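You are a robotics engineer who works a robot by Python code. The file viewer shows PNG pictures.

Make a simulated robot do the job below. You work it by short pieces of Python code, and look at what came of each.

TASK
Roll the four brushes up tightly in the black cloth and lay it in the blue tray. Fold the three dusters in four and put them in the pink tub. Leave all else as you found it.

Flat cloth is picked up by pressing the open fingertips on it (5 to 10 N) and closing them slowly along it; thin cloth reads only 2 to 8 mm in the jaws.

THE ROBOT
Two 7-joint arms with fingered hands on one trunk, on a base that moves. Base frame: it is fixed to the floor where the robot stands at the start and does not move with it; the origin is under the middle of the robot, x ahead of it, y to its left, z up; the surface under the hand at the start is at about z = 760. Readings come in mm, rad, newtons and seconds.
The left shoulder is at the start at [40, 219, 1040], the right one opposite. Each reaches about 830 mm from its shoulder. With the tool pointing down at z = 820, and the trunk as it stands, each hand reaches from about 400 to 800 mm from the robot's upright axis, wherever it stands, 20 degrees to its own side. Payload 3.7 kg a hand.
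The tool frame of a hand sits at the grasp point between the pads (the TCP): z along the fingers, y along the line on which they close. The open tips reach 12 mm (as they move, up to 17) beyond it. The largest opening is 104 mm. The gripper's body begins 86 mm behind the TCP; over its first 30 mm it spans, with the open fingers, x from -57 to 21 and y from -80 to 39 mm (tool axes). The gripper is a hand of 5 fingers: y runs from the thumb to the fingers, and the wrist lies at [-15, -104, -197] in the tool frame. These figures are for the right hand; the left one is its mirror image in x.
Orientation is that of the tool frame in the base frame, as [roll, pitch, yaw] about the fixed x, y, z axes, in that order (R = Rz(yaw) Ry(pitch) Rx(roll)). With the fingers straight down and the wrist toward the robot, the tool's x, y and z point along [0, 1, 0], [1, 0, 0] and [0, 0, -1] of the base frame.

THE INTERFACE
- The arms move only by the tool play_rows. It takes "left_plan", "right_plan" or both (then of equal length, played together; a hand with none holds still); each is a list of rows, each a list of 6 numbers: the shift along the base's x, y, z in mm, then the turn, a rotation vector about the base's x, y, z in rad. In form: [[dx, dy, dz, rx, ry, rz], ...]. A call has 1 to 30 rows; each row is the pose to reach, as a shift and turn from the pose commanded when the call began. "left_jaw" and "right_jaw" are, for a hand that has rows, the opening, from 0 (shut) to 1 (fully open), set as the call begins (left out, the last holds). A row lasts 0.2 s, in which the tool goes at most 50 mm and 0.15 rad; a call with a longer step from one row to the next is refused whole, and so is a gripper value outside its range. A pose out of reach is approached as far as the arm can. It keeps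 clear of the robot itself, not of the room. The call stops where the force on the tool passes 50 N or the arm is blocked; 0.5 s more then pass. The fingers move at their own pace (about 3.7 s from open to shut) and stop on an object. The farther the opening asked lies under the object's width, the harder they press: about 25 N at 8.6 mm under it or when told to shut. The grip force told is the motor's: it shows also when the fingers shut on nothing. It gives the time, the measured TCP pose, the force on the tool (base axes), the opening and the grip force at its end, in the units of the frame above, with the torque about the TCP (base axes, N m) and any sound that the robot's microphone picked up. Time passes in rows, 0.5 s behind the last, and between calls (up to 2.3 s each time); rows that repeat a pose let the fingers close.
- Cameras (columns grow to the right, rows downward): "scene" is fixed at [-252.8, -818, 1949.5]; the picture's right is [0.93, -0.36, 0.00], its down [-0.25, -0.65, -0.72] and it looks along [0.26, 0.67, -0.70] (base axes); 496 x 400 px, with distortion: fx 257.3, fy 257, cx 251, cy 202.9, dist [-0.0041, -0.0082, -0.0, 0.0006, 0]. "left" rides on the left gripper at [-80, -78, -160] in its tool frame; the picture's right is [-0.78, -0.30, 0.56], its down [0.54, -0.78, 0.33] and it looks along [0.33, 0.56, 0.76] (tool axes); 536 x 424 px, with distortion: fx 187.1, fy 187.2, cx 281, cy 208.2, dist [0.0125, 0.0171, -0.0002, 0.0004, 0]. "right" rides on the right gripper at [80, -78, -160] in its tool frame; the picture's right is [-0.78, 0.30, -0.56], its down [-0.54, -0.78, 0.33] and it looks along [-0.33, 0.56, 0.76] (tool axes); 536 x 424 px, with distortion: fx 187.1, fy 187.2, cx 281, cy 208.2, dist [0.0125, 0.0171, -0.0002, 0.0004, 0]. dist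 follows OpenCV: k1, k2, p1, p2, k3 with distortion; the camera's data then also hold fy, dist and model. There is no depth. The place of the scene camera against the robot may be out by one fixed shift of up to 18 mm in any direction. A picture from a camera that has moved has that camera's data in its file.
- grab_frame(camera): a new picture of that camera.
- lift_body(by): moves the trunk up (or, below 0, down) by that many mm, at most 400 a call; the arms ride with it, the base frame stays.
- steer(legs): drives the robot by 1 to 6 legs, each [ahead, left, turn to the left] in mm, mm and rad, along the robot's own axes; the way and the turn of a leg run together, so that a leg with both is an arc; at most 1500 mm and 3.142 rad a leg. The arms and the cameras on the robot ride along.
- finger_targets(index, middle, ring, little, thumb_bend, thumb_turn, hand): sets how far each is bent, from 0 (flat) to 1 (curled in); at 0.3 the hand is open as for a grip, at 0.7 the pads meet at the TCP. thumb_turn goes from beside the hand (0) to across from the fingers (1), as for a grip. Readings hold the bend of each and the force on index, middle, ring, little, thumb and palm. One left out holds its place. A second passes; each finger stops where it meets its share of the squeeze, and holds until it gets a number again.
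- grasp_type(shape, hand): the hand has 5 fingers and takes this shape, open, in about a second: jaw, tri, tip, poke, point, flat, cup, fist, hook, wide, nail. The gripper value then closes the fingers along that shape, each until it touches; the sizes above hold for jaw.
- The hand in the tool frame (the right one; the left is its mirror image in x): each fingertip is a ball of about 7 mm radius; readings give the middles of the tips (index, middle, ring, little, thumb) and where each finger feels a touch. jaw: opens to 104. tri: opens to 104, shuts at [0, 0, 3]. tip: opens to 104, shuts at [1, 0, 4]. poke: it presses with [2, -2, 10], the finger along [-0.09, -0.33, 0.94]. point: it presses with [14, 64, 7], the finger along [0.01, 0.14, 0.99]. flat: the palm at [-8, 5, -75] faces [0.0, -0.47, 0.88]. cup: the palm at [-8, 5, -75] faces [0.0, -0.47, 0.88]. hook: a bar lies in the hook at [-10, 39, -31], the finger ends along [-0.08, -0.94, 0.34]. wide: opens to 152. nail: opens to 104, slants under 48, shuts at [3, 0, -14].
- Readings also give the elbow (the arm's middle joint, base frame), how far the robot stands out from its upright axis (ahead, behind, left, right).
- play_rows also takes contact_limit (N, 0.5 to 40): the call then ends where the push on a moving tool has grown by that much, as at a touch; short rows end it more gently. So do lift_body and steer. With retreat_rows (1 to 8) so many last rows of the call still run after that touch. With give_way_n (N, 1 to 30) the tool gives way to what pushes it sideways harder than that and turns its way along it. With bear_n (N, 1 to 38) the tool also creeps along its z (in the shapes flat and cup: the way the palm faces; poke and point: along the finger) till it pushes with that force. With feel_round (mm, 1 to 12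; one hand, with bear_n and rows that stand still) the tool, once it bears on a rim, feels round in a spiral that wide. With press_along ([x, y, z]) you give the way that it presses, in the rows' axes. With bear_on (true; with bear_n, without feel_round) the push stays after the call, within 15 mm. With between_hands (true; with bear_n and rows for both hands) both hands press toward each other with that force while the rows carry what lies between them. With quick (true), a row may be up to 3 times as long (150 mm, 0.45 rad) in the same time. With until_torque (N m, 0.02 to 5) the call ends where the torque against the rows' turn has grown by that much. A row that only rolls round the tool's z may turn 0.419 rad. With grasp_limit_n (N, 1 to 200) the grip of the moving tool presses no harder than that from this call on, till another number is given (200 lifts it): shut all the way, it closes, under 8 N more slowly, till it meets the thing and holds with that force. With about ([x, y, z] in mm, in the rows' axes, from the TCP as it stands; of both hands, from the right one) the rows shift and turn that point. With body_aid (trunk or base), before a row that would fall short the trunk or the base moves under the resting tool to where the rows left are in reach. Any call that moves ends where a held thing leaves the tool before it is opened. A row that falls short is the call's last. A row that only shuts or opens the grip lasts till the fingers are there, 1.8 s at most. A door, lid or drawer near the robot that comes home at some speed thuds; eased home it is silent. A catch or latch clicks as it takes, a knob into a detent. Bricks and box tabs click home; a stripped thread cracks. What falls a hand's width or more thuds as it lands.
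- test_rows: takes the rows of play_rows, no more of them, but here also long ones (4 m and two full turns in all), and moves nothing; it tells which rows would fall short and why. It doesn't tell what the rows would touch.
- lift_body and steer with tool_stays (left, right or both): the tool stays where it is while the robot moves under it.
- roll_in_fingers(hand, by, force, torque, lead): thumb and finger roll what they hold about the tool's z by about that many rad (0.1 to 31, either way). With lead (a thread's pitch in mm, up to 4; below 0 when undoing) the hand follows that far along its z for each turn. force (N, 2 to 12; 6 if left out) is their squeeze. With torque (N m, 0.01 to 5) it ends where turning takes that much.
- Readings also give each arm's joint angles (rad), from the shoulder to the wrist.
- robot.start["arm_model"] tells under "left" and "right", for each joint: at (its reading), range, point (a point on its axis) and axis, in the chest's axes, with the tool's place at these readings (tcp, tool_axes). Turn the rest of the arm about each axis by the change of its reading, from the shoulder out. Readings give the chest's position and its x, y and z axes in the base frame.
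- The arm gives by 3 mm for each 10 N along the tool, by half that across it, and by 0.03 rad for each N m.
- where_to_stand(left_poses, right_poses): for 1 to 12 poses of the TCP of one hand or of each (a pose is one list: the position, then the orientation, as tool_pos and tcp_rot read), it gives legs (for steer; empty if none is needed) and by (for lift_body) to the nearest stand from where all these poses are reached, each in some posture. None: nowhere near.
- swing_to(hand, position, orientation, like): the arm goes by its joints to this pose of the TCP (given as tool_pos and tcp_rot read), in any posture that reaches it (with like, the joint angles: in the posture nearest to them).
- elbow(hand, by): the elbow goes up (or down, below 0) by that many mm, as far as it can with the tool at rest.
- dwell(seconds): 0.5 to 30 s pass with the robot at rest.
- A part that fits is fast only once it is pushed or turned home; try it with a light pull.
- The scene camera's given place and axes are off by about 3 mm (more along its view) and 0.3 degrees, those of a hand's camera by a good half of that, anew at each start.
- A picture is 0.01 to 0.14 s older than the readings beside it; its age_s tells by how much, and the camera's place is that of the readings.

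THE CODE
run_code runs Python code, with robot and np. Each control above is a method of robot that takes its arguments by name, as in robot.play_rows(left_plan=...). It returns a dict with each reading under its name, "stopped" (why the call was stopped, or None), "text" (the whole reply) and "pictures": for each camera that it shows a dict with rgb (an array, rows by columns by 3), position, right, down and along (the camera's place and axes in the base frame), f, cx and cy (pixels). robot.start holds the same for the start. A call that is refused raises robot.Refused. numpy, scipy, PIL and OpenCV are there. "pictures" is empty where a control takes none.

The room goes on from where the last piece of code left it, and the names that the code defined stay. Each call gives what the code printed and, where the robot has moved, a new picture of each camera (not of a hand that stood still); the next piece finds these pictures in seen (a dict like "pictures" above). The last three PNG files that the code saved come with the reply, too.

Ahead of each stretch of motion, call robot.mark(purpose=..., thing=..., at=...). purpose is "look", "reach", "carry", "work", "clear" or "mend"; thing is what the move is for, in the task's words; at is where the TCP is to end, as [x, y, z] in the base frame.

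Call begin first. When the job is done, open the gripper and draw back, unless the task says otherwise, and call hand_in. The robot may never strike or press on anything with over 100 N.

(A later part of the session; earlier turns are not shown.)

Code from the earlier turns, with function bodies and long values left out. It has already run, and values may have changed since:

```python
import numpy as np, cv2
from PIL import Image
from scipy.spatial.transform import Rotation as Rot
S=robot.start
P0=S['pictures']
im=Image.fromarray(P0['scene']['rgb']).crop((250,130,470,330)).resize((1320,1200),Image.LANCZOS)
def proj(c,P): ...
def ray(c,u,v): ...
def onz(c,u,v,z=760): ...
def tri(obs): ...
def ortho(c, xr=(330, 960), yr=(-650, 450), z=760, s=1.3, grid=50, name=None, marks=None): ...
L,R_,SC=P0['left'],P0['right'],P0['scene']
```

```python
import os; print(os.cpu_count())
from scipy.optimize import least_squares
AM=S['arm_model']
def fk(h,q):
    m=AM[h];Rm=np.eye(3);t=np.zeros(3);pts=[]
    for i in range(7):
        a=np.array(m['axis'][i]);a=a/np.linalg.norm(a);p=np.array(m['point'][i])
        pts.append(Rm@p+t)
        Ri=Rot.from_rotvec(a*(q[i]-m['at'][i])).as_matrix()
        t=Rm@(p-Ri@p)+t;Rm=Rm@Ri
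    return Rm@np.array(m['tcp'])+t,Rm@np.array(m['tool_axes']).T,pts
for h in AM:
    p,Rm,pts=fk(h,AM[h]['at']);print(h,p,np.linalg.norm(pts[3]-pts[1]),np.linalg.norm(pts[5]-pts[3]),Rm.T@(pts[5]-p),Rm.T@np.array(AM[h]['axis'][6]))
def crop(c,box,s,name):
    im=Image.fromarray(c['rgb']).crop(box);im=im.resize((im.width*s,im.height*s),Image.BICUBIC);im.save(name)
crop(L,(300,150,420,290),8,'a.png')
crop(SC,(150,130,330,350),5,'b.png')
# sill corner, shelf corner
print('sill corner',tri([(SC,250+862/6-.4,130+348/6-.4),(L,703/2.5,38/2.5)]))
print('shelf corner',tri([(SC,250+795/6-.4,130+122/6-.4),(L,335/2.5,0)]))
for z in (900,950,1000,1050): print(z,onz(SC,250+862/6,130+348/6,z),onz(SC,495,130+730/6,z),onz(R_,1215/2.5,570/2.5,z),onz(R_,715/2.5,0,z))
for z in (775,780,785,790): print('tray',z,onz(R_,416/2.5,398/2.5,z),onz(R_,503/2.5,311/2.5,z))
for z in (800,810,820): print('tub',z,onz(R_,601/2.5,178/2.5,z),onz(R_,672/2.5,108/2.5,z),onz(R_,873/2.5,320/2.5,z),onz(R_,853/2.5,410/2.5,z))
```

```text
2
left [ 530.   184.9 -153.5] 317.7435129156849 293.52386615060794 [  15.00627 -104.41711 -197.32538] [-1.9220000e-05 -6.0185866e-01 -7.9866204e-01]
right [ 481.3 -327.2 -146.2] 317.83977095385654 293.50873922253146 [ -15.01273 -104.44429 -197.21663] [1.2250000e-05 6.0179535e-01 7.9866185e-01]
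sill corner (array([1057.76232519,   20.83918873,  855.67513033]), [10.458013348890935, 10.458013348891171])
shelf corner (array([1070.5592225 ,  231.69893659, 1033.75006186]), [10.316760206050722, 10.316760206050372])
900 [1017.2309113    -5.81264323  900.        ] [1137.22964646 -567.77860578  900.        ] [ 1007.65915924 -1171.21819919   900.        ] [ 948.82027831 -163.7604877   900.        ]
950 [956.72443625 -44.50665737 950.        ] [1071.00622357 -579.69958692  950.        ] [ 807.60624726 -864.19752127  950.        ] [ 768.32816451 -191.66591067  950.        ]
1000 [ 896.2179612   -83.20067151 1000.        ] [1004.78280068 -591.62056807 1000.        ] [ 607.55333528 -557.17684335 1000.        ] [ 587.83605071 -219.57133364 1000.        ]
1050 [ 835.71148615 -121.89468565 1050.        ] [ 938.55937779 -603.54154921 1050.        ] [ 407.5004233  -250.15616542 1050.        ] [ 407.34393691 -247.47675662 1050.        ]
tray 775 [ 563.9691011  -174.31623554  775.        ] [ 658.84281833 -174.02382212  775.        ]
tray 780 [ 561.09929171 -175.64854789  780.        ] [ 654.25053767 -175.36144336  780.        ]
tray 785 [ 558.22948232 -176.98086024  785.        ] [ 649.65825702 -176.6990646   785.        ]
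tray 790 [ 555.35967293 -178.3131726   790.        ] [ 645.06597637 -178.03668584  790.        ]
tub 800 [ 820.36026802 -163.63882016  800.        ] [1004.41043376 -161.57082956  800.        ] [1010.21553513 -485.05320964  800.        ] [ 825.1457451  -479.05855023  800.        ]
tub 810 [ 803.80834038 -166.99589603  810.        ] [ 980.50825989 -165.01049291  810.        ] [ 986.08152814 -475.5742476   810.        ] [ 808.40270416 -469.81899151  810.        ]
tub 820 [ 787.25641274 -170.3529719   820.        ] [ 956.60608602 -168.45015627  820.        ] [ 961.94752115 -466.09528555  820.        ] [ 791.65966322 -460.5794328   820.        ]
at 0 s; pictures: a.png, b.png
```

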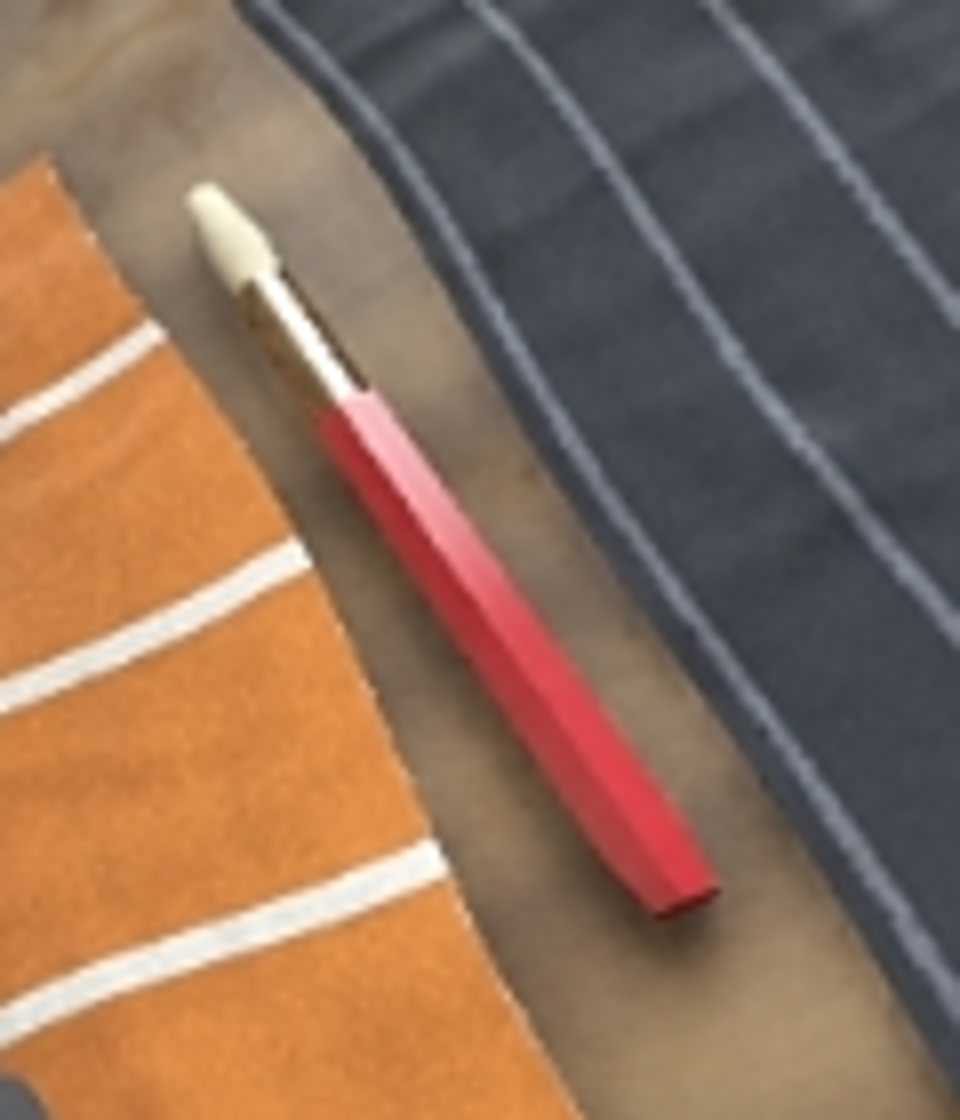

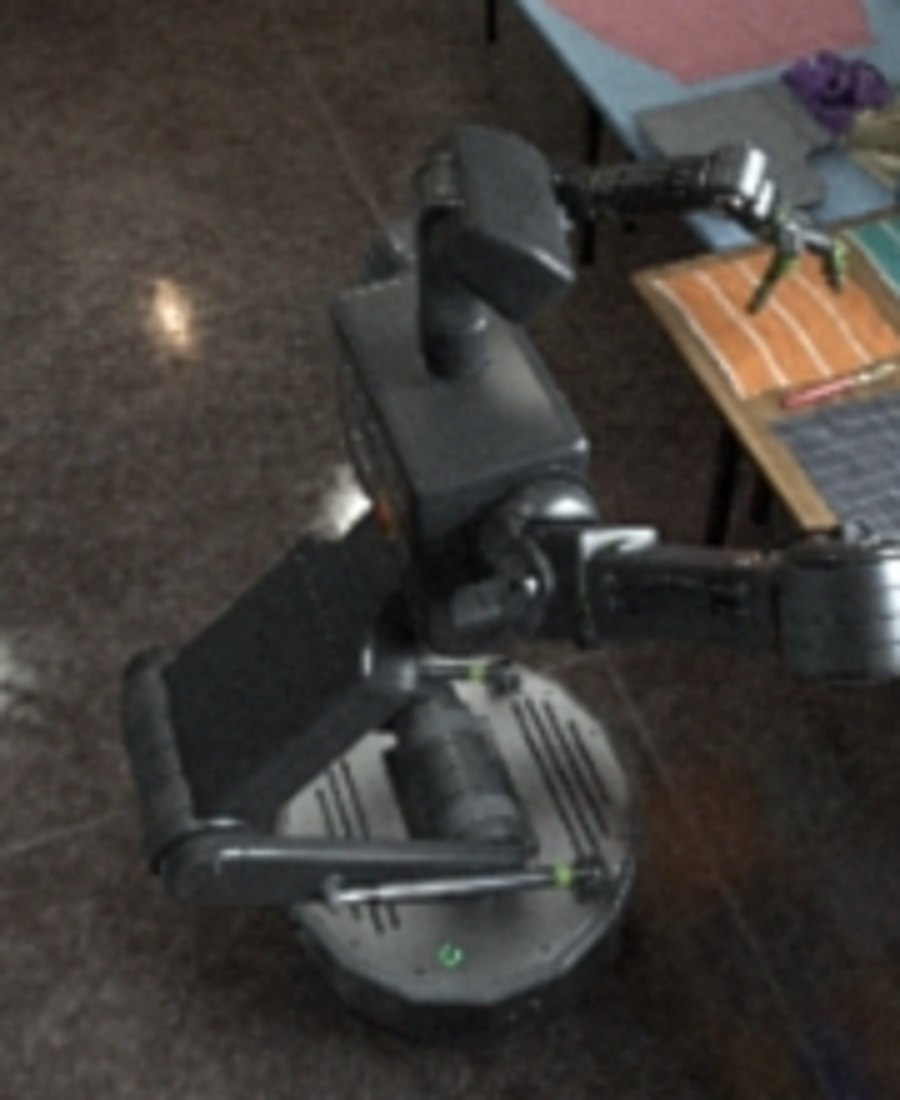

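```python
R0=np.array([[0,1,0],[1,0,0],[0,0,-1.]]).T
def ori(yaw=0,tilt=0,side=0):
    return (Rot.from_euler('z',yaw,degrees=True)*Rot.from_euler('y',tilt,degrees=True)*Rot.from_euler('x',side,degrees=True)).as_matrix()@R0
def rv(a,t):
    K=np.array([[0,-a[2],a[1]],[a[2],0,-a[0]],[-a[1],a[0],0]]);return np.eye(3)+np.sin(t)*K+(1-np.cos(t))*K@K
AX={h:[np.array(a)/np.linalg.norm(a) for a in AM[h]['axis']] for h in AM}
PT={h:[np.array(a) for a in AM[h]['point']] for h in AM}
def fkj(h,q):
    m=AM[h];Rm=np.eye(3);t=np.zeros(3);pts=[];axs=[]
    for i in range(7):
        a=AX[h][i];p=PT[h][i];pts.append(Rm@p+t);axs.append(Rm@a)
        Ri=rv(a,q[i]-m['at'][i]);t=Rm@(p-Ri@p)+t;Rm=Rm@Ri
    P=Rm@np.array(m['tcp'])+t
    J=np.array([np.r_[np.cross(a,P-p),a*200] for a,p in zip(axs,pts)]).T
    return P,Rm@np.array(m['tool_axes']).T,pts,J
def ik(h,p,Rm,chest,q0=None,it=60,head=0):
    Rc=rv([0,0,1],head);p=Rc.T@(np.array(p,float)-chest);Rm=Rc.T@Rm
    rg=np.array(AM[h]['range']);mid=rg.mean(1);hw=(rg[:,1]-rg[:,0])/2
    q=np.array(AM[h]['at'] if q0 is None else q0,float)
    for k in range(it):
        P,Rq,pts,J=fkj(h,q)
        e=np.r_[p-P,200*Rot.from_matrix(Rm@Rq.T).as_rotvec()]
        Ji=J.T@np.linalg.inv(J@J.T+30*np.eye(6))
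        dq=Ji@e
        if k<it-8: dq+=(np.eye(7)-np.linalg.pinv(J)@J)@(-0.3*((q-mid)/hw)**5)
        n=np.abs(dq).max();dq*=min(1,.3/max(n,1e-9));q=np.clip(q+dq,rg[:,0]+.02,rg[:,1]-.02)
    return np.linalg.norm(e),q,Rc@pts[3]+chest,float(np.min(np.minimum(q-rg[:,0],rg[:,1]-q)))
for bx,cz in [(0,1040),(120,1040),(120,1200),(200,1200)]:
  print('base',bx,cz)
  for x in (470,520,600,700):
    s=''
    for t in (-60,-45,-30,0,30,45,60):
        r=[ik(h,[x,y,780],ori(0,t),np.array([bx,0,cz]),it=40) for h,y in (('left',50),('right',-100))]
        s+=' %4d:'%t+'/'.join('%.2f'%a[3] if a[0]<3 else ' -- ' for a in r)
    print(x,s)
```

```text
base 0 1040
470   -60:0.51/ --   -45:0.38/ --   -30:0.34/ --     0:0.47/ --    30:0.54/ --    45:0.44/ --    60:0.25/ -- 
520   -60:0.63/ --   -45:0.52/ --   -30:0.50/ --     0:0.53/ --    30:0.53/ --    45:0.38/ --    60: -- / -- 
600   -60:0.72/ --   -45:0.74/ --   -30:0.75/ --     0:0.64/ --    30:0.43/ --    45: -- / --    60: -- / -- 
700   -60:0.58/ --   -45:0.62/ --   -30:0.63/ --     0:0.46/ --    30: -- / --    45: -- / --    60: -- / -- 
base 120 1040
470   -60:0.30/ --   -45:0.14/ --   -30:0.05/ --     0:0.14/ --    30:0.49/ --    45:0.52/ --    60:0.42/ -- 
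520   -60:0.37/ --   -45:0.22/ --   -30:0.16/ --     0:0.29/ --    30:0.55/ --    45:0.49/ --    60:0.36/ -- 
600   -60:0.53/ --   -45:0.41/ --   -30:0.37/ --     0:0.48/ --    30:0.54/ --    45:0.43/ --    60:0.23/ -- 
700   -60:0.74/ --   -45:0.72/ --   -30:0.70/ --     0:0.61/ --    30:0.51/ --    45: -- / --    60: -- / -- 
base 120 1200
470   -60:0.71/ --   -45:0.66/ --   -30:0.50/ --     0:0.42/ --    30:0.55/ --    45:0.57/ --    60:0.50/ -- 
520   -60:0.76/ --   -45:0.73/ --   -30:0.58/ --     0:0.50/ --    30:0.58/ --    45:0.57/ --    60:0.46/ -- 
600   -60:0.70/ --   -45:0.74/ --   -30:0.77/ --     0:0.65/ --    30:0.63/ --    45:0.54/ --    60: -- / -- 
700   -60:0.59/ --   -45:0.64/ --   -30:0.68/ --     0:0.66/ --    30:0.34/ --    45: -- / --    60: -- / -- 
base 200 1200
470   -60:0.60/ --   -45:0.61/ --   -30:0.43/ --     0:0.26/ --    30:0.45/ --    45:0.55/ --    60:0.55/ -- 
520   -60:0.67/ --   -45:0.64/ --   -30:0.46/ --     0:0.36/ --    30:0.52/ --    45:0.57/ --    60:0.52/ -- 
600   -60:0.76/ --   -45:0.73/ --   -30:0.58/ --     0:0.50/ --    30:0.58/ --    45:0.57/ --    60:0.46/ -- 
700   -60:0.69/ --   -45:0.72/ --   -30:0.75/ --     0:0.69/ --    30:0.64/ --    45:0.46/ --    60: -- / --
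at 0 s; pictures: none, as the robot has not moved
```

```python
np.set_printoptions(precision=2,suppress=True,linewidth=160)
rng=np.random.default_rng(0)
def iks(h,p,Rm,chest,n=25,head=0):
    rg=np.array(AM[h]['range']);out=[]
    for i in range(n):
        q0=rng.uniform(rg[:,0]*.8,rg[:,1]*.8)
        e,q,el,mg=ik(h,p,Rm,np.array(chest,float),q0,it=70,head=head)
        if e<2 and not any(np.abs(q-o[0]).max()<.4 for o in out): out.append((q,el,mg))
    return sorted(out,key=lambda o:-o[2])
for h,p in (('right',[532,-184,884]),('right',[484,-328,890]),('right',[520,-100,780]),('left',[520,100,780])):
    print(h,p)
    for o in iks(h,p,R0,[0,0,1040]): print('  ',o)
print(robot.test_rows(right_plan=[[0,60,-110,0,0,0],[0,60,-30,0,0,0],[60,280,-30,0,0,0],[60,280,-110,0,0,0]])['text'])
```

```text
right [532, -184, 884]
   (array([ 1.76,  0.84, -1.68,  1.88, -2.02,  1.25, -2.01]), array([ 261.79, -441.08, 1081.21]), 0.6297891942204188)
   (array([ 1.44,  0.82, -1.27,  1.88,  1.  , -1.46,  1.02]), array([ 268.19, -436.93, 1016.81]), 0.5516394182005606)
   (array([ 1.08,  0.65, -0.77,  1.88,  0.77, -1.72,  0.8 ]), array([ 275.31, -399.39,  930.15]), 0.28814437950036975)
   (array([-0.9 ,  2.47,  0.81,  1.88,  1.32, -0.86,  1.3 ]), array([ 248.67, -404.92, 1189.62]), 0.09674954588095153)
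   (array([-0.88,  2.48,  0.78,  1.88, -1.81,  0.84, -1.84]), array([ 247.98, -401.15, 1195.15]), 0.08089079941943433)
right [484, -328, 890]
   (array([ 1.2 ,  1.24, -0.97,  1.99,  1.15, -1.35,  0.71]), array([ 153.63, -513.08, 1008.58]), 0.5221545399056149)
   (array([-0.54,  2.1 ,  0.44,  1.99,  1.4 , -0.77,  0.91]), array([ 140.01, -488.79, 1173.9 ]), 0.46951062255791287)
   (array([-0.53,  2.11,  0.41,  1.99, -1.73,  0.75, -2.23]), array([ 140.4 , -486.03, 1179.08]), 0.4516434017659021)
   (array([ 2.31, -0.38,  2.29,  1.99,  1.8 ,  0.91,  1.49]), array([ 268.99, -114.24, 1233.  ]), 0.020000000000000018)
right [520, -100, 780]
   (array([ 1.36,  0.62, -1.51,  1.86,  0.76, -1.36,  1.31]), array([ 302.84, -385.92,  984.92]), 0.6422979491560787)
   (array([ 1.59,  0.6 , -1.8 ,  1.86, -2.28,  1.22, -1.68]), array([ 311.19, -381.78, 1040.65]), 0.5812297875758055)
   (array([ 0.8 ,  0.39, -0.78,  1.86,  0.39, -1.69,  0.83]), array([ 262.58, -326.45,  842.89]), 0.3213730458300972)
left [520, 100, 780]
   (array([ 1.59,  0.6 , -1.8 ,  1.86, -2.28,  1.22, -1.68]), array([ 311.58,  382.19, 1040.57]), 0.5816660689894313)
   (array([ 1.19,  0.59, -1.31,  1.86,  0.68, -1.47,  1.2 ]), array([295.07, 380.61, 944.35]), 0.5415380080001959)
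   (array([ 0.85,  0.43, -0.85,  1.86,  0.44, -1.66,  0.89]), array([268.57, 338.37, 856.28]), 0.3465939601167609)
right hand would fall short: row 3, 4 (row 3: joint 1, 2 at its end (1 is at the shoulder); short by 66.0 mm and 0.0 rad; another posture of the arm reaches the last pose; with body_aid the robot looks for a place from which the rows are in reach)
right fingertips at the last pose, as now bent (base frame): [[601.0, -42.0, 779.0], [602.0, -59.0, 778.0], [602.0, -76.0, 782.0], [600.0, -91.0, 801.0], [484.0, -48.0, 780.0]]
at 0 s; pictures: scene
```

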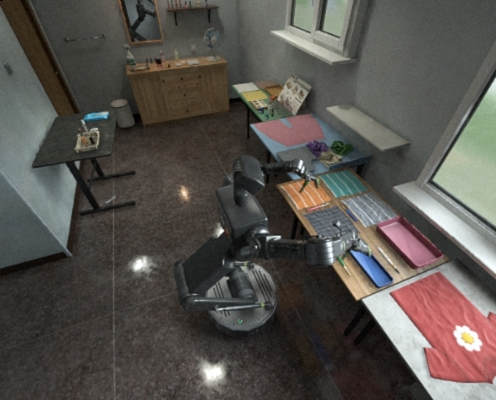

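```python
from scipy.interpolate import CubicSpline, PchipInterpolator
from scipy.spatial.transform import Slerp, RotationSpline
ST={k:v for k,v in S.items() if k!='pictures'}
LOG=[];TIPS=[]
def upd(r):
    for k,v in r.items():
        if k!='pictures': ST[k]=v
    LOG.append({k:v for k,v in r.items() if k!='pictures'})
    for h in ('left','right'):
        if h+'_fingertips' in r: TIPS.append((h,r.get(h+'_shape'),r.get(h+'_grip_width'),r.get(h+'_bend'),r[h+'_fingertips']))
    return r
def pos(h): return np.array(ST[h+'_tool_pos'],float)
def rot(h): return Rot.from_euler('xyz',ST[h+'_tcp_rot']).as_matrix()
def tipsw(h): return pos(h)+np.array(ST[h+'_fingertips'])@rot(h).T
def show(hs=('left','right')):
    print('t',ST['clock'],'stopped:',ST['stopped'],'| base',ST.get('robot x, y, heading'),'chest z',ST['chest position'][2])
    for h in hs:
        e=Rot.from_matrix(rot(h)@R0.T).as_euler('xyz',degrees=True)
        print(' ',h,pos(h),'side/tilt/yaw',e.round(1),'F',ST[h+'_contact_force'],'w',ST[h+'_grip_width'],'gf',ST[h+'_finger_force'],'ff',ST[h+'_finger forces'])
        print('     q',ST[h+'_joint angles'],'tips',tipsw(h)[[0,1,2,4]].round(0).tolist())
    for l in ST['text'].split('\n'):
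        if not any(l.startswith(p) for p in ('left_','right_','clock','trunk','robot x','stands','chest')): print('  >',l)
def dense(h,wps,smooth=True,start=None):
    Ps=[pos(h) if start is None else np.array(start[0],float)];Rs=[rot(h) if start is None else start[1]]
    for w in wps:
        Ps.append(np.array(w[0],float));Rs.append(Rs[-1] if w[1] is None else w[1])
    return np.array(Ps),Rot.from_matrix(np.array(Rs))
def plan(paths,v=42,w=0.125,smooth=True,n=None,hold=0,ease=True):
    # paths: {hand:[(pos,R),...]} with equal numbers of waypoints or not; rows are synchronised by progress
    D={h:dense(h,p) for h,p in paths.items()}
    same=len({len(d[0]) for d in D.values()})==1
    seg={h:np.maximum(np.maximum(np.linalg.norm(np.diff(P,axis=0),axis=1)/v,(Rs[1:]*Rs[:-1].inv()).magnitude()/w),1e-3) for h,(P,Rs) in D.items()}
    if same:
        m=np.max(list(seg.values()),axis=0);seg={h:m for h in seg}
    T=max(s.sum() for s in seg.values())
    N=n or max(1,int(np.ceil(T+(1.5 if ease else 0))))
    while True:
        k=np.arange(1,N+1,dtype=float)
        if ease and N>=4:
            sp=np.ones(N);sp[0]=.55;sp[-1]=.35;sp[-2]=.75;u=np.cumsum(sp)/sp.sum()
        else: u=k/N
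        out={};ok=True
        for h,(P,Rs) in D.items():
            t=np.r_[0,np.cumsum(seg[h])];t/=t[-1];t[-1]=1.;uu=np.clip(u,0,1)
            pp=PchipInterpolator(t,P)(uu) if smooth and len(P)>2 else np.stack([np.interp(uu,t,P[:,i]) for i in range(3)],1)
            rr=Slerp(t,Rs)(uu)
            rows=np.c_[pp-P[0],(rr*Rs[0].inv()).as_rotvec()]
            dp=np.linalg.norm(np.diff(np.r_[P[:1],pp],axis=0),axis=1).max()
            al=Rot.concatenate([Rs[0],rr]);dr=(al[1:]*al[:-1].inv()).magnitude().max()
            if dp>49 or dr>.146: ok=False
            out[h+'_plan']=rows.round(4).tolist()+[rows[-1].round(4).tolist()]*hold
        if ok: return out
        N+=1
def go(paths,v=42,w=0.125,smooth=True,n=None,hold=0,ease=True,test=False,quiet=False,**kw):
    pl=plan(paths,v,w,smooth,n,hold,ease)
    N=len(next(iter(pl.values())))
    if test:
        print(N,'rows',robot.test_rows(**pl)['text']);return
    assert N<=30,N
    r=upd(robot.play_rows(**pl,**kw))
    if not quiet: show(tuple(paths))
    return r
def still(hs,n,quiet=False,**kw):
    r=upd(robot.play_rows(**{h+'_plan':[[0]*6]*n for h in hs},**kw))
    if not quiet: show(hs)
    return r
def grab(k): return robot.grab_frame(camera=k)['pictures'][k]
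def jw(mm): return float(np.clip(mm/104,0,1))
# joint-linear path of the right arm to the posture with a lower elbow
e,q1,el,mg=ik('right',[482,-275,830],R0,np.array([2,0,1039.]),[1.2,1.0,-1.0,2,1.1,-1.35,.8]);print(e,q1,el)
q0=np.array(S['right_joint angles'])
for t in np.linspace(0,1,6): print(fkj('right',q0+(q1-q0)*t)[0]+[2,0,1039])
ortho(L,xr=(480,770),yr=(-100,160),z=767,s=4,grid=10,name='a.png')
ortho(R_,xr=(450,520),yr=(-400,-190),z=767,s=6,grid=10,name='b.png');
```

```text
2.324916790892115e-13 [ 1.22  1.16 -1.19  2.08  0.97 -1.27  0.93] [ 177.16 -502.37  997.28]
[ 483.42 -327.41  892.73]
[ 449.09 -426.81  900.75]
[ 422.16 -456.14  867.44]
[ 425.6  -423.48  827.7 ]
[ 451.69 -353.26  812.11]
[ 482. -275.  830.]
at 0 s; pictures: a.png, b.png
```

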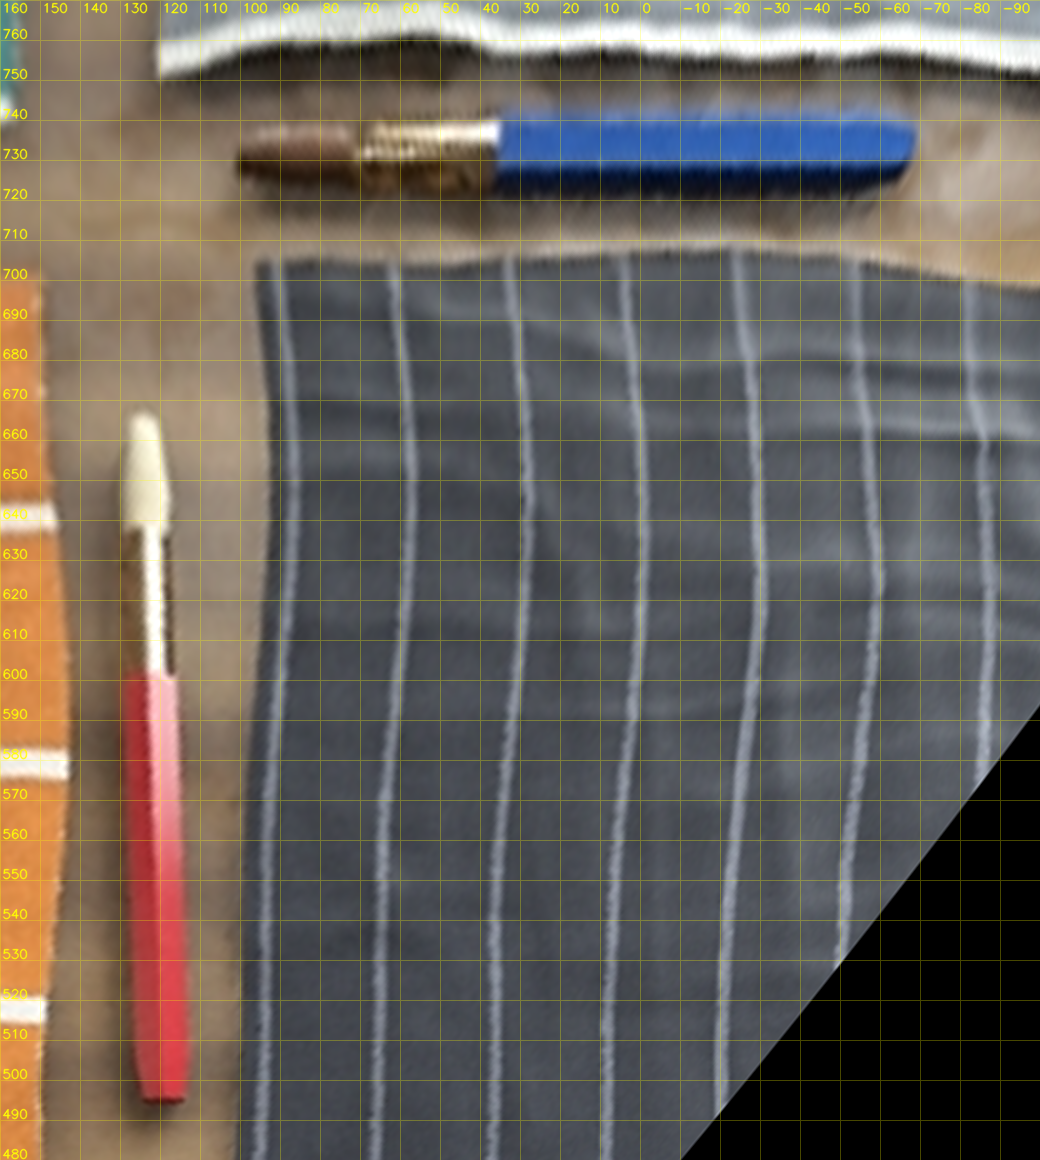

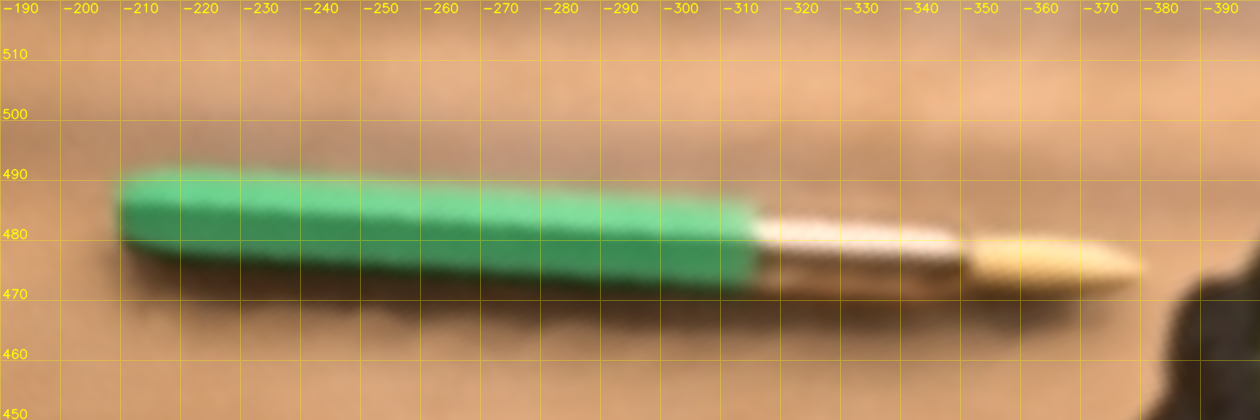

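```python
robot.mark(purpose='reach',thing='green brush and red brush',at=[481,-278,775])
r=upd(robot.elbow(hand='right',by=-240));show(('right',))
go({'left':[([565,121.4,812],ori(-88.3))],'right':[([481,-278,812],ori(-3.2))]},test=True)
```

```text
t 2.0 stopped: None | base [-4.2, 2.6, -0.0] chest z 1039.1
  right [ 483.2 -329.   890.1] side/tilt/yaw [-0.2  0.1 -0.2] F [0.2, 0.3, 0.3] w 103.7 gf 0.1 ff [0.0, 0.1, 0.0, 0.0, 0.0, 0.1]
     q [-1.086, 1.869, 1.175, 2.005, 1.267, -1.103, 0.819] tips [[541.0, -323.0, 887.0], [543.0, -341.0, 886.0], [541.0, -358.0, 890.0], [424.0, -329.0, 889.0]]
  > right hand out of reach, approached as far as the arm can: row 1
14 rows every row is in reach
left fingertips at the last pose, as now bent (base frame): [[560.0, 64.0, 810.0], [577.0, 63.0, 809.0], [594.0, 63.0, 813.0], [609.0, 66.0, 832.0], [562.0, 181.0, 811.0]]
right fingertips at the last pose, as now bent (base frame): [[539.0, -274.0, 811.0], [539.0, -291.0, 810.0], [538.0, -308.0, 814.0], [535.0, -323.0, 833.0], [422.0, -273.0, 812.0]]
at 2 s; pictures: scene
```

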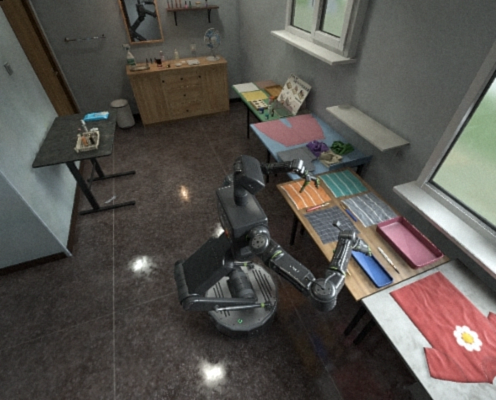

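```python
q0=np.array(ST['right_joint angles'])
for qq in ([1.2,1.0,-1.0,2,1.1,-1.35,.8],[1.6,1.1,-1.5,2,1.1,-1.2,1.0],[0.8,1.1,-.6,2,1.,-1.5,.5]):
    e,q1,el,mg=ik('right',[481,-278,840],ori(-3.2),np.array([2,0,1039.]),qq,it=9);print(e,q1,el)
    for t in np.linspace(0,1,9):
        P,Rm,pts,J=fkj('right',q0+(q1-q0)*t);print('   ',(P+[2,0,1039]).round(0),Rm[:,2],(pts[3]+[2,0,1039]).round(0))
```

```text
2.6218032965570887e-13 [ 1.12  1.14 -1.05  2.09  0.94 -1.37  0.95] [ 179.62 -498.98  984.65]
    [ 483. -328.  893.] [ 0. -0. -1.] [ 142. -516. 1085.]
    [ 467. -386.  896.] [ 0.01 -0.05 -1.  ] [ 107. -526. 1086.]
    [ 448. -425.  888.] [ 0.   -0.05 -1.  ] [  79. -532. 1073.]
    [ 434. -441.  871.] [-0.01 -0.01 -1.  ] [  62. -536. 1049.]
    [ 430. -434.  851.] [-0.01  0.04 -1.  ] [  61. -535. 1020.]
    [ 436. -407.  834.] [-0.02  0.09 -1.  ] [  75. -531.  993.]
    [ 450. -366.  825.] [-0.03  0.1  -0.99] [ 103. -523.  975.]
    [ 466. -320.  828.] [-0.02  0.08 -1.  ] [ 140. -513.  972.]
    [ 481. -278.  840.] [ 0.  0. -1.] [ 180. -499.  985.]
2.573500406366355e-13 [ 1.54  1.18 -1.54  2.09  1.01 -1.22  1.06] [ 178.84 -504.7  1036.27]
    [ 483. -328.  893.] [ 0. -0. -1.] [ 142. -516. 1085.]
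    [ 467. -385.  895.] [ 0.01 -0.04 -1.  ] [ 106. -526. 1090.]
    [ 448. -422.  886.] [ 0.01 -0.02 -1.  ] [  77. -532. 1078.]
    [ 436. -433.  867.] [ 0.    0.04 -1.  ] [  62. -535. 1054.]
    [ 435. -418.  845.] [ 0.    0.1  -0.99] [  64. -535. 1027.]
    [ 444. -384.  830.] [-0.01  0.15 -0.99] [  82. -532. 1006.]
    [ 458. -341.  824.] [-0.02  0.16 -0.99] [ 113. -525.  997.]
    [ 470. -301.  828.] [-0.02  0.11 -0.99] [ 148. -516. 1007.]
    [ 481. -278.  840.] [ 0.  0. -1.] [ 179. -505. 1036.]
1.9992969500515953e-13 [ 0.81  1.   -0.64  2.09  0.85 -1.54  0.81] [ 183.25 -479.11  926.79]
    [ 483. -328.  893.] [ 0. -0. -1.] [ 142. -516. 1085.]
    [ 465. -391.  896.] [ 0.01 -0.06 -1.  ] [ 105. -527. 1081.]
    [ 444. -434.  889.] [-0.   -0.07 -1.  ] [  75. -534. 1063.]
    [ 427. -455.  872.] [-0.02 -0.04 -1.  ] [  57. -536. 1034.]
    [ 421. -451.  850.] [-0.03  0.   -1.  ] [  54. -534. 1000.]
    [ 426. -426.  831.] [-0.04  0.04 -1.  ] [  68. -527.  966.]
    [ 442. -385.  821.] [-0.04  0.07 -1.  ] [  97. -515.  940.]
    [ 462. -333.  824.] [-0.03  0.05 -1.  ] [ 137. -499.  925.]
    [ 481. -278.  840.] [ 0.  0. -1.] [ 183. -479.  927.]
at 2 s; pictures: none, as the robot has not moved
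```

```python
robot.mark(purpose='reach',thing='green brush',at=[481,-278,775])
r=upd(robot.swing_to(hand='right',position=[481,-278,845],orientation=Rot.from_matrix(ori(-3.2)).as_euler('xyz').tolist(),like=[1.45,1.17,-1.43,2.09,1.0,-1.25,1.03]));show(('right',))
robot.mark(purpose='reach',thing='red brush and green brush',at=[565,121,775])
r=go({'left':[([565,121.4,805],ori(-88.3))],'right':[([481,-278,805],ori(-3.2))]},left_jaw=jw(24),right_jaw=jw(28),hold=1)
```

```text
t 7.6 stopped: None | base [-4.2, 2.6, -0.0] chest z 1039.2
  right [ 481.1 -278.3  844.3] side/tilt/yaw [ 0.1 -0.1 -3.2] F [0.1, 0.3, 0.1] w 103.7 gf 0.0 ff [0.0, 0.1, 0.0, 0.0, 0.0, 0.1]
     q [1.391, 1.176, -1.347, 2.093, 0.997, -1.288, 1.019] tips [[539.0, -276.0, 841.0], [540.0, -293.0, 840.0], [538.0, -310.0, 844.0], [422.0, -275.0, 843.0]]
t 11.5 stopped: None | base [-4.2, 2.6, -0.0] chest z 1039.2
  left [564.3 121.7 806.2] side/tilt/yaw [ -0.1  -0.1 -88.2] F [0.1, 0.2, 0.3] w 24.5 gf 0.0 ff [0.1, 0.1, 0.0, 0.0, 0.1, 0.0]
     q [1.152, 0.44, -0.838, 1.14, 1.536, -1.518, -1.004] tips [[558.0, 102.0, 803.0], [576.0, 103.0, 801.0], [592.0, 102.0, 806.0], [564.0, 141.0, 804.0]]
  right [ 481.4 -278.5  805.7] side/tilt/yaw [ 0.  -0.1 -3.2] F [0.0, 0.2, 0.4] w 28.3 gf 0.0 ff [0.0, 0.1, 0.0, 0.1, 0.0, 0.0]
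     q [1.306, 1.175, -1.382, 2.086, 0.899, -1.216, 1.059] tips [[502.0, -274.0, 802.0], [502.0, -291.0, 801.0], [501.0, -307.0, 805.0], [459.0, -277.0, 802.0]]
  > left joints allow a turn about the tool's z of: [0.698, -3.665]
  > right joints allow a turn about the tool's z of: [2.094, -3.665]
at 12 s; pictures: scene, right, left
```

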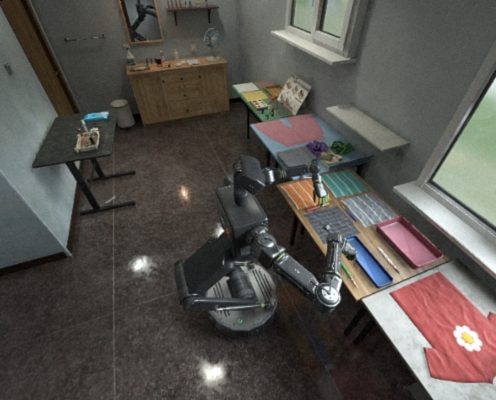

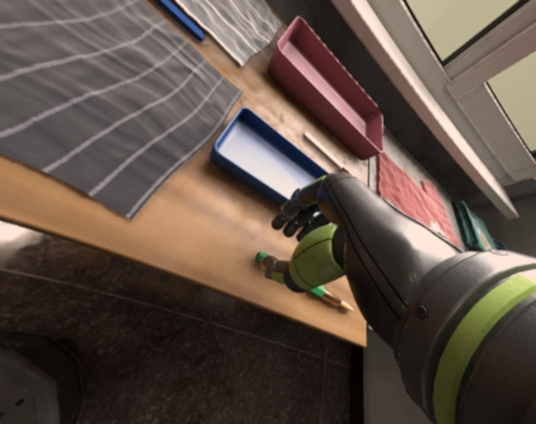

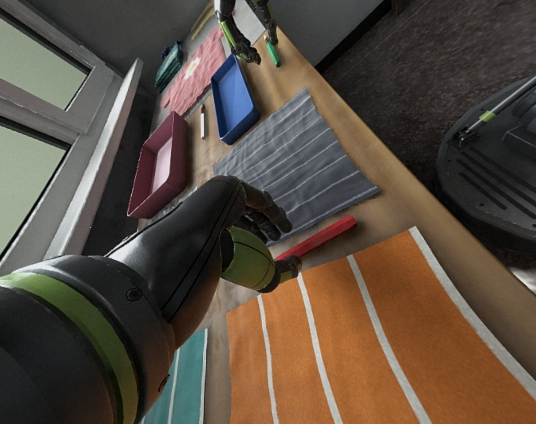

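```python
PIC=[dict(seen)]
def mk(c,box,s,name,pts=()):
    im=Image.fromarray(c['rgb']).crop(box);im=np.array(im.resize((im.width*s,im.height*s),Image.BICUBIC))
    for p in pts:
        u=proj(c,p);cv2.circle(im,(int((u[0]+.5-box[0])*s),int((u[1]+.5-box[1])*s)),4,(255,0,255),1,cv2.LINE_AA)
    Image.fromarray(im).save(name)
ortho(seen['left'],xr=(440,740),yr=(-170,170),z=767,s=3.4,grid=10,name='a.png')
ortho(seen['right'],xr=(440,540),yr=(-400,-190),z=767,s=6,grid=10,name='b.png')
mk(seen['left'],(200,160,400,320),6,'c.png',list(tipsw('left')))
```

```text
at 12 s; pictures: a.png, b.png, c.png
```

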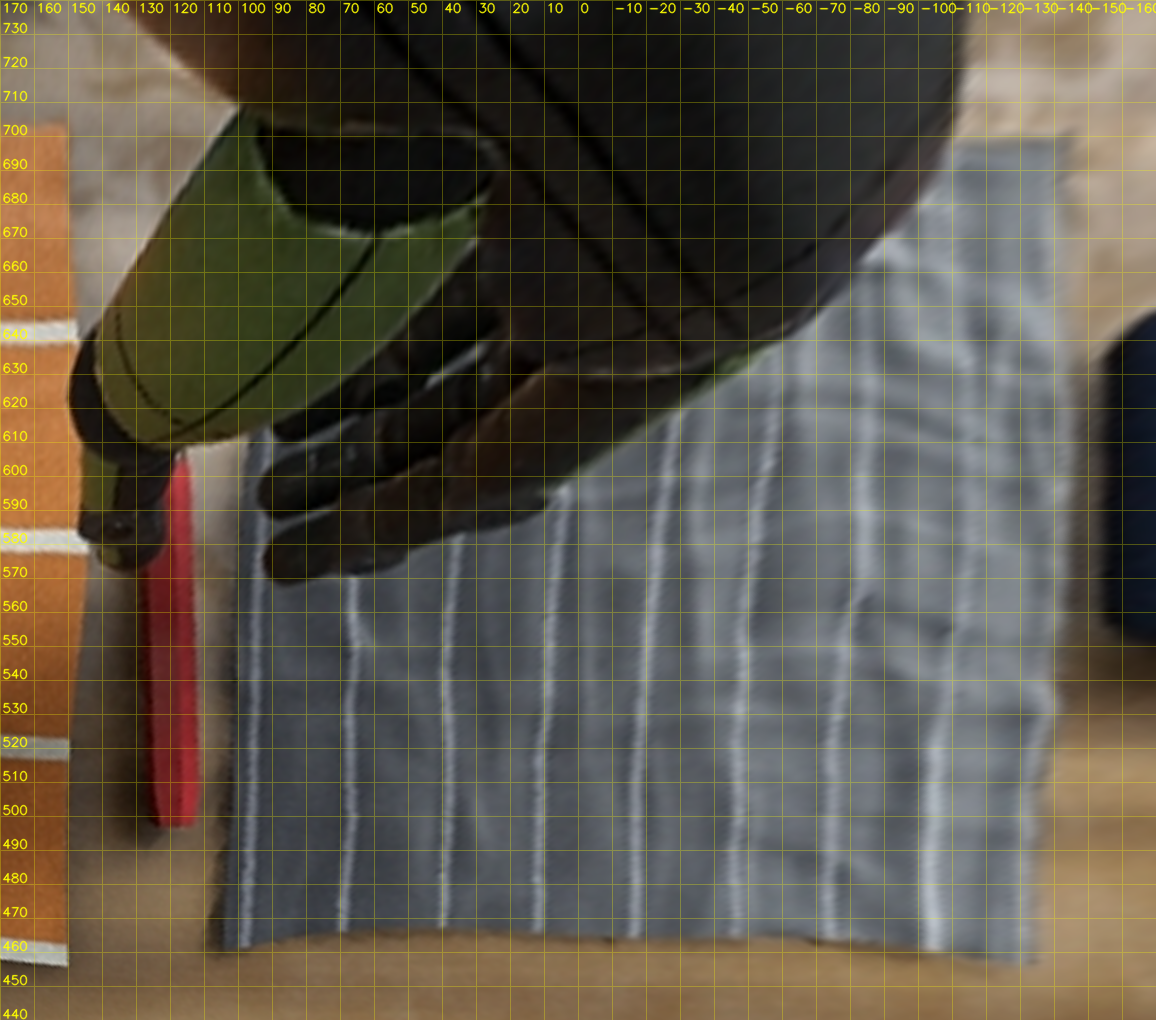

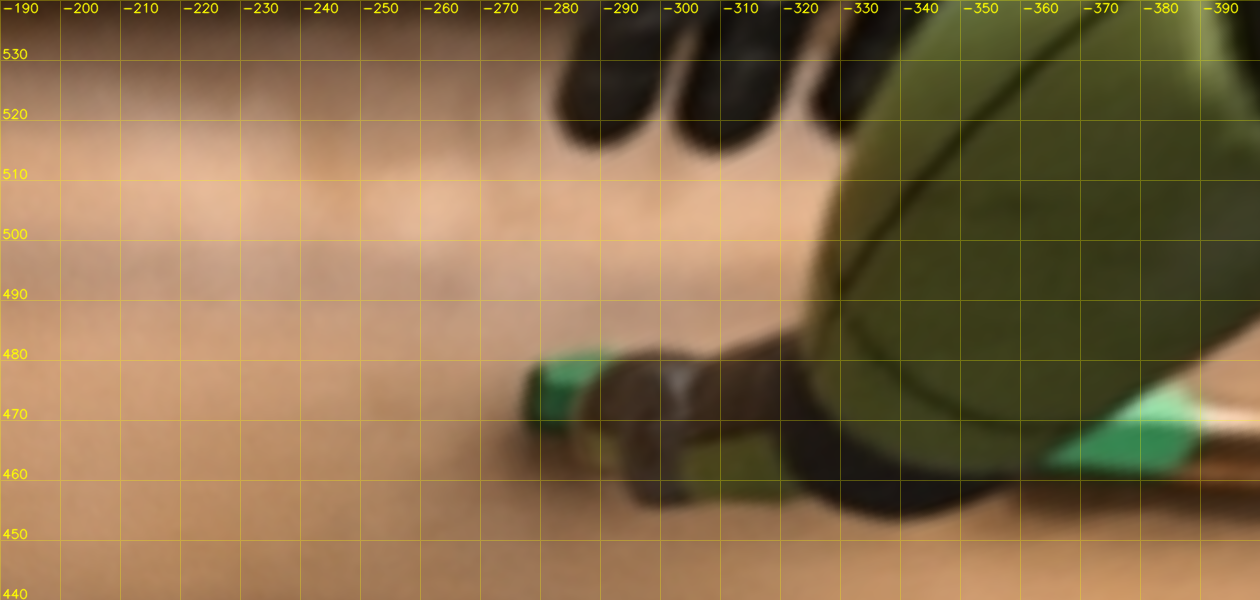

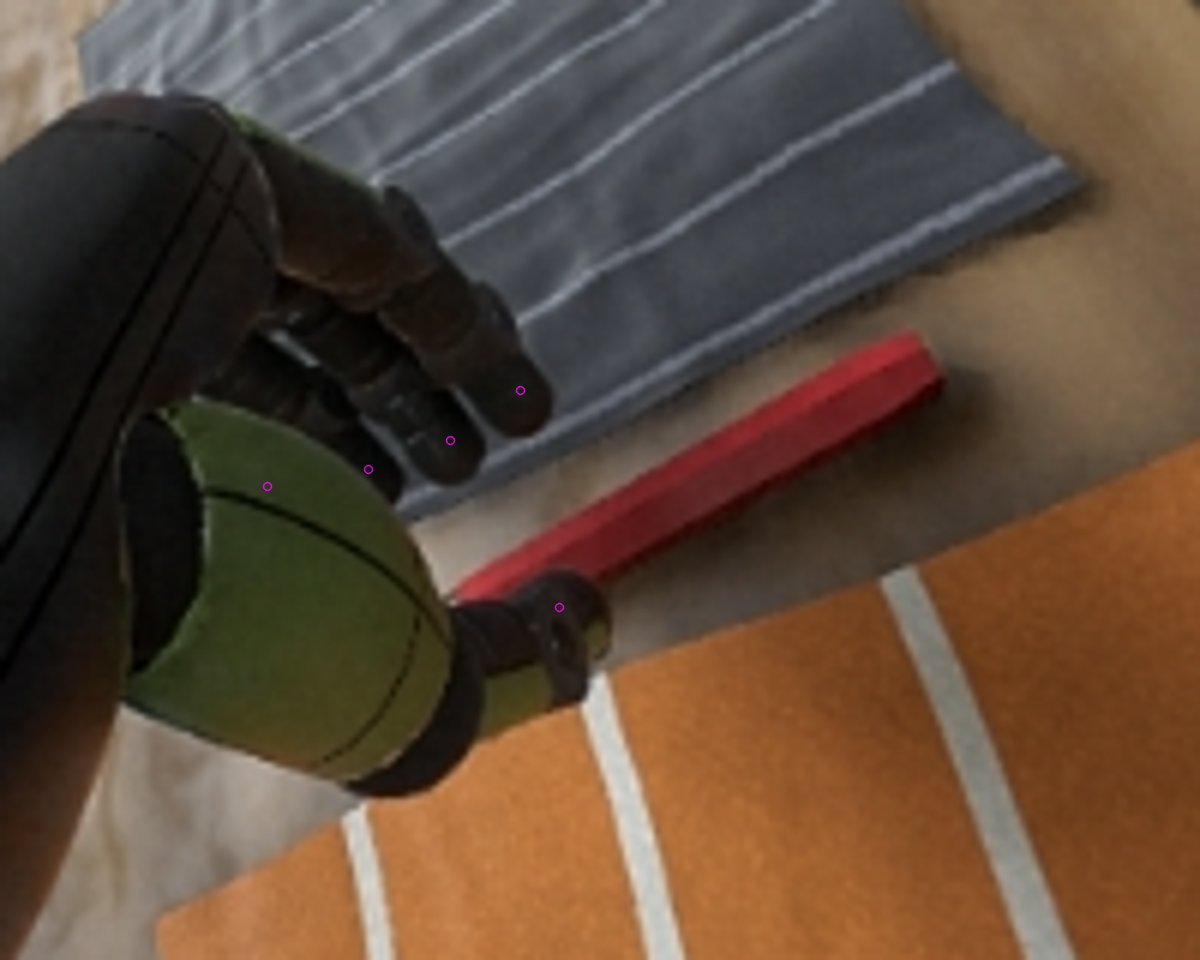

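```python
a=ortho(P0['right'],xr=(400,800),yr=(-520,-80),z=762,s=1.5);b=ortho(seen['right'],xr=(400,800),yr=(-520,-80),z=762,s=1.5)
Image.fromarray(np.hstack([a,b])).save('a.png')
a=ortho(P0['scene'],xr=(400,800),yr=(-520,-80),z=762,s=1.5);b=ortho(seen['scene'],xr=(400,800),yr=(-520,-80),z=762,s=1.5)
Image.fromarray(np.hstack([a,b])).save('b.png')
for l in LOG: print(l['text'][-400:],'\n---')
print(seen['right']['position'],seen['right']['along'])
```

```text
ngles: [-1.086, 1.869, 1.175, 2.005, 1.267, -1.103, 0.819]
right_elbow: [141.9, -517.0, 1084.8]
right hand out of reach, approached as far as the arm can: row 1
trunk travel left (down, up): [-277.0, 194.0]
robot x, y, heading: [-4.2, 2.6, -0.0]
stands out: [610.0, 410.0, 480.0, 590.0]
chest position: [1.7, -0.9, 1039.1]
chest axes: [[1.0, 0.0, -0.0014], [0.0, 1.0, 0.0008], [0.0014, -0.0008, 1.0]] 
---
.4, -0.1], [-43.4, 57.1, -19.2], [0.1, -59.2, 1.6]]
right_joint angles: [1.391, 1.176, -1.347, 2.093, 0.997, -1.288, 1.019]
right_elbow: [178.0, -504.9, 1019.0]
trunk travel left (down, up): [-277.0, 194.0]
robot x, y, heading: [-4.2, 2.6, -0.0]
stands out: [610.0, 410.0, 480.0, 580.0]
chest position: [1.8, -0.7, 1039.2]
chest axes: [[1.0, 0.0, -0.0015], [0.0, 1.0, 0.0006], [0.0015, -0.0006, 1.0]] 
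---
_elbow: [177.0, -503.9, 1007.0]
left joints allow a turn about the tool's z of: [0.698, -3.665]
right joints allow a turn about the tool's z of: [2.094, -3.665]
trunk travel left (down, up): [-277.0, 194.0]
robot x, y, heading: [-4.2, 2.6, -0.0]
stands out: [630.0, 410.0, 420.0, 570.0]
chest position: [2.2, -1.0, 1039.2]
chest axes: [[1.0, 0.0, -0.0019], [0.0, 1.0, 0.0008], [0.0019, -0.0008, 1.0]] 
---
[ 407.8 -194.9  966.3] [ 0.54 -0.36 -0.76]
at 12 s; pictures: a.png, b.png
```

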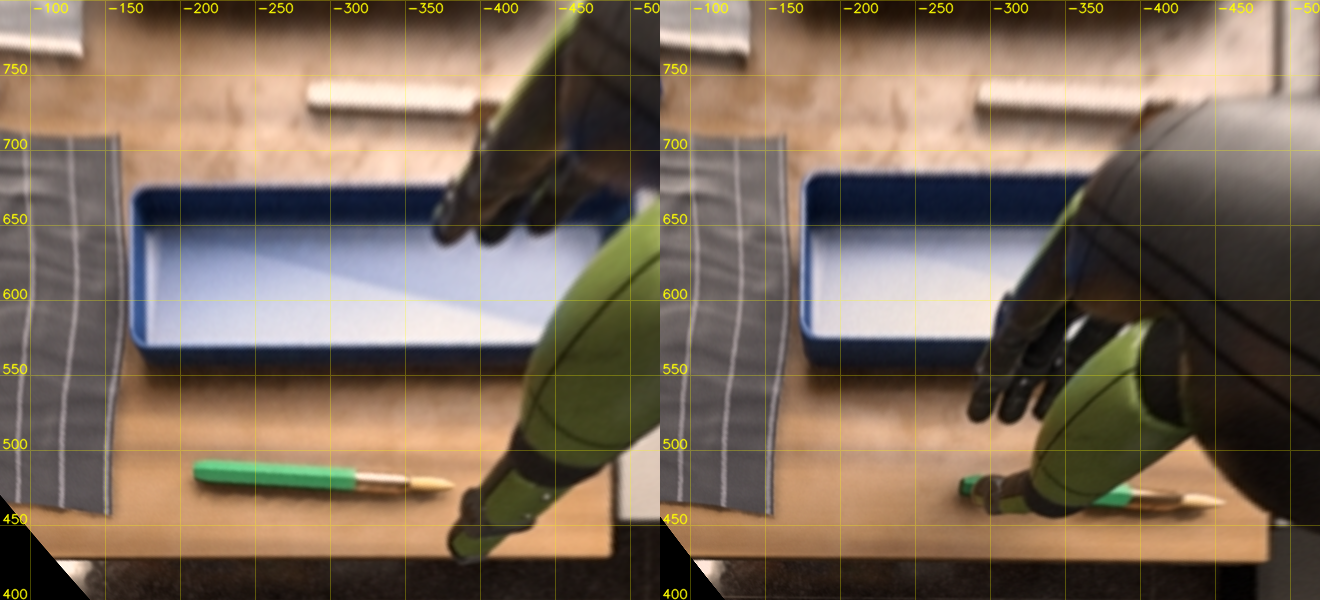

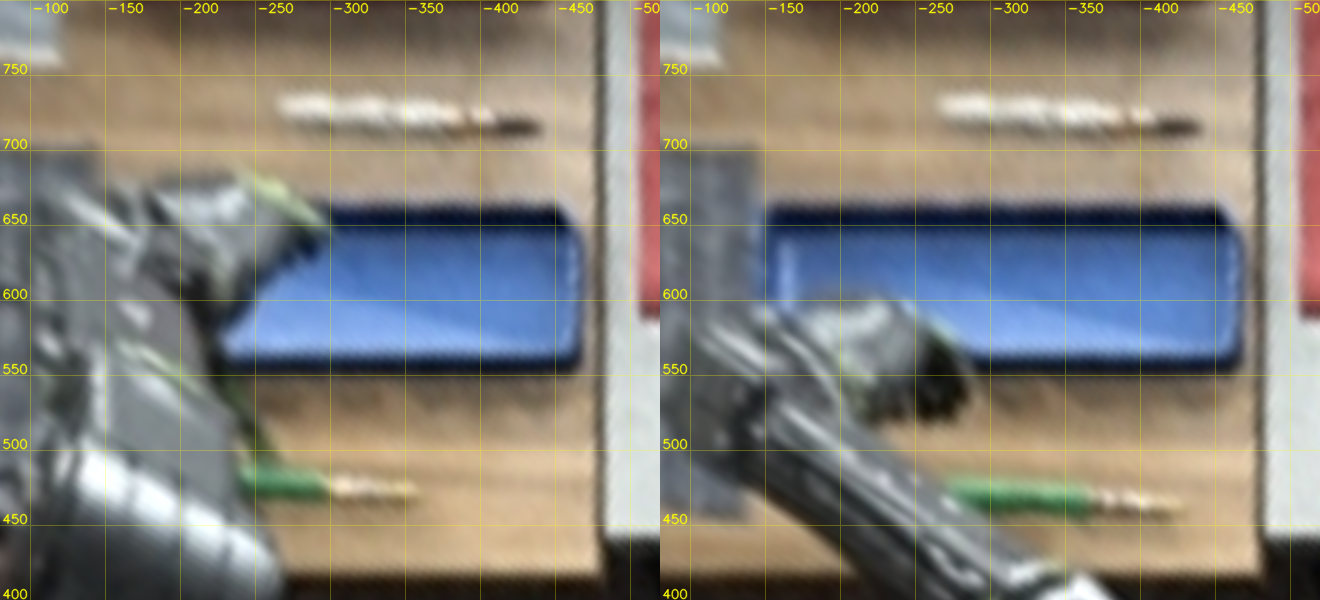

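```python
robot.mark(purpose='reach',thing='green brush and red brush',at=[470,-343,775])
r=go({'left':[([565,121.0,797],ori(-88.3)),([565,121.0,785],None)],'right':[([472,-333,800],ori(-3.5)),([470,-343,787],None)]},v=30)
```

```text
t 12.8 stopped: None | base [-4.2, 2.6, -0.0] chest z 1039.2
  left [564.6 121.4 784.5] side/tilt/yaw [ -0.1  -0.1 -88.2] F [-0.3, -0.1, 0.0] w 24.5 gf 0.0 ff [0.0, 0.0, 0.1, 0.0, 0.0, 0.0]
     q [1.117, 0.435, -0.841, 1.122, 1.524, -1.491, -1.035] tips [[559.0, 102.0, 781.0], [576.0, 103.0, 780.0], [592.0, 102.0, 784.0], [564.0, 141.0, 782.0]]
  right [ 468.9 -343.3  787.1] side/tilt/yaw [-0.1  0.  -3.6] F [0.0, 0.3, 0.2] w 28.3 gf 0.1 ff [0.0, 0.0, 0.0, 0.0, 0.0, 0.0]
     q [1.237, 1.342, -1.381, 2.047, 0.937, -1.047, 0.925] tips [[489.0, -339.0, 783.0], [489.0, -356.0, 783.0], [488.0, -371.0, 787.0], [447.0, -342.0, 784.0]]
  > left joints allow a turn about the tool's z of: [0.698, -3.665]
  > right joints allow a turn about the tool's z of: [2.269, -3.491]
at 13 s; pictures: scene, right, left
```

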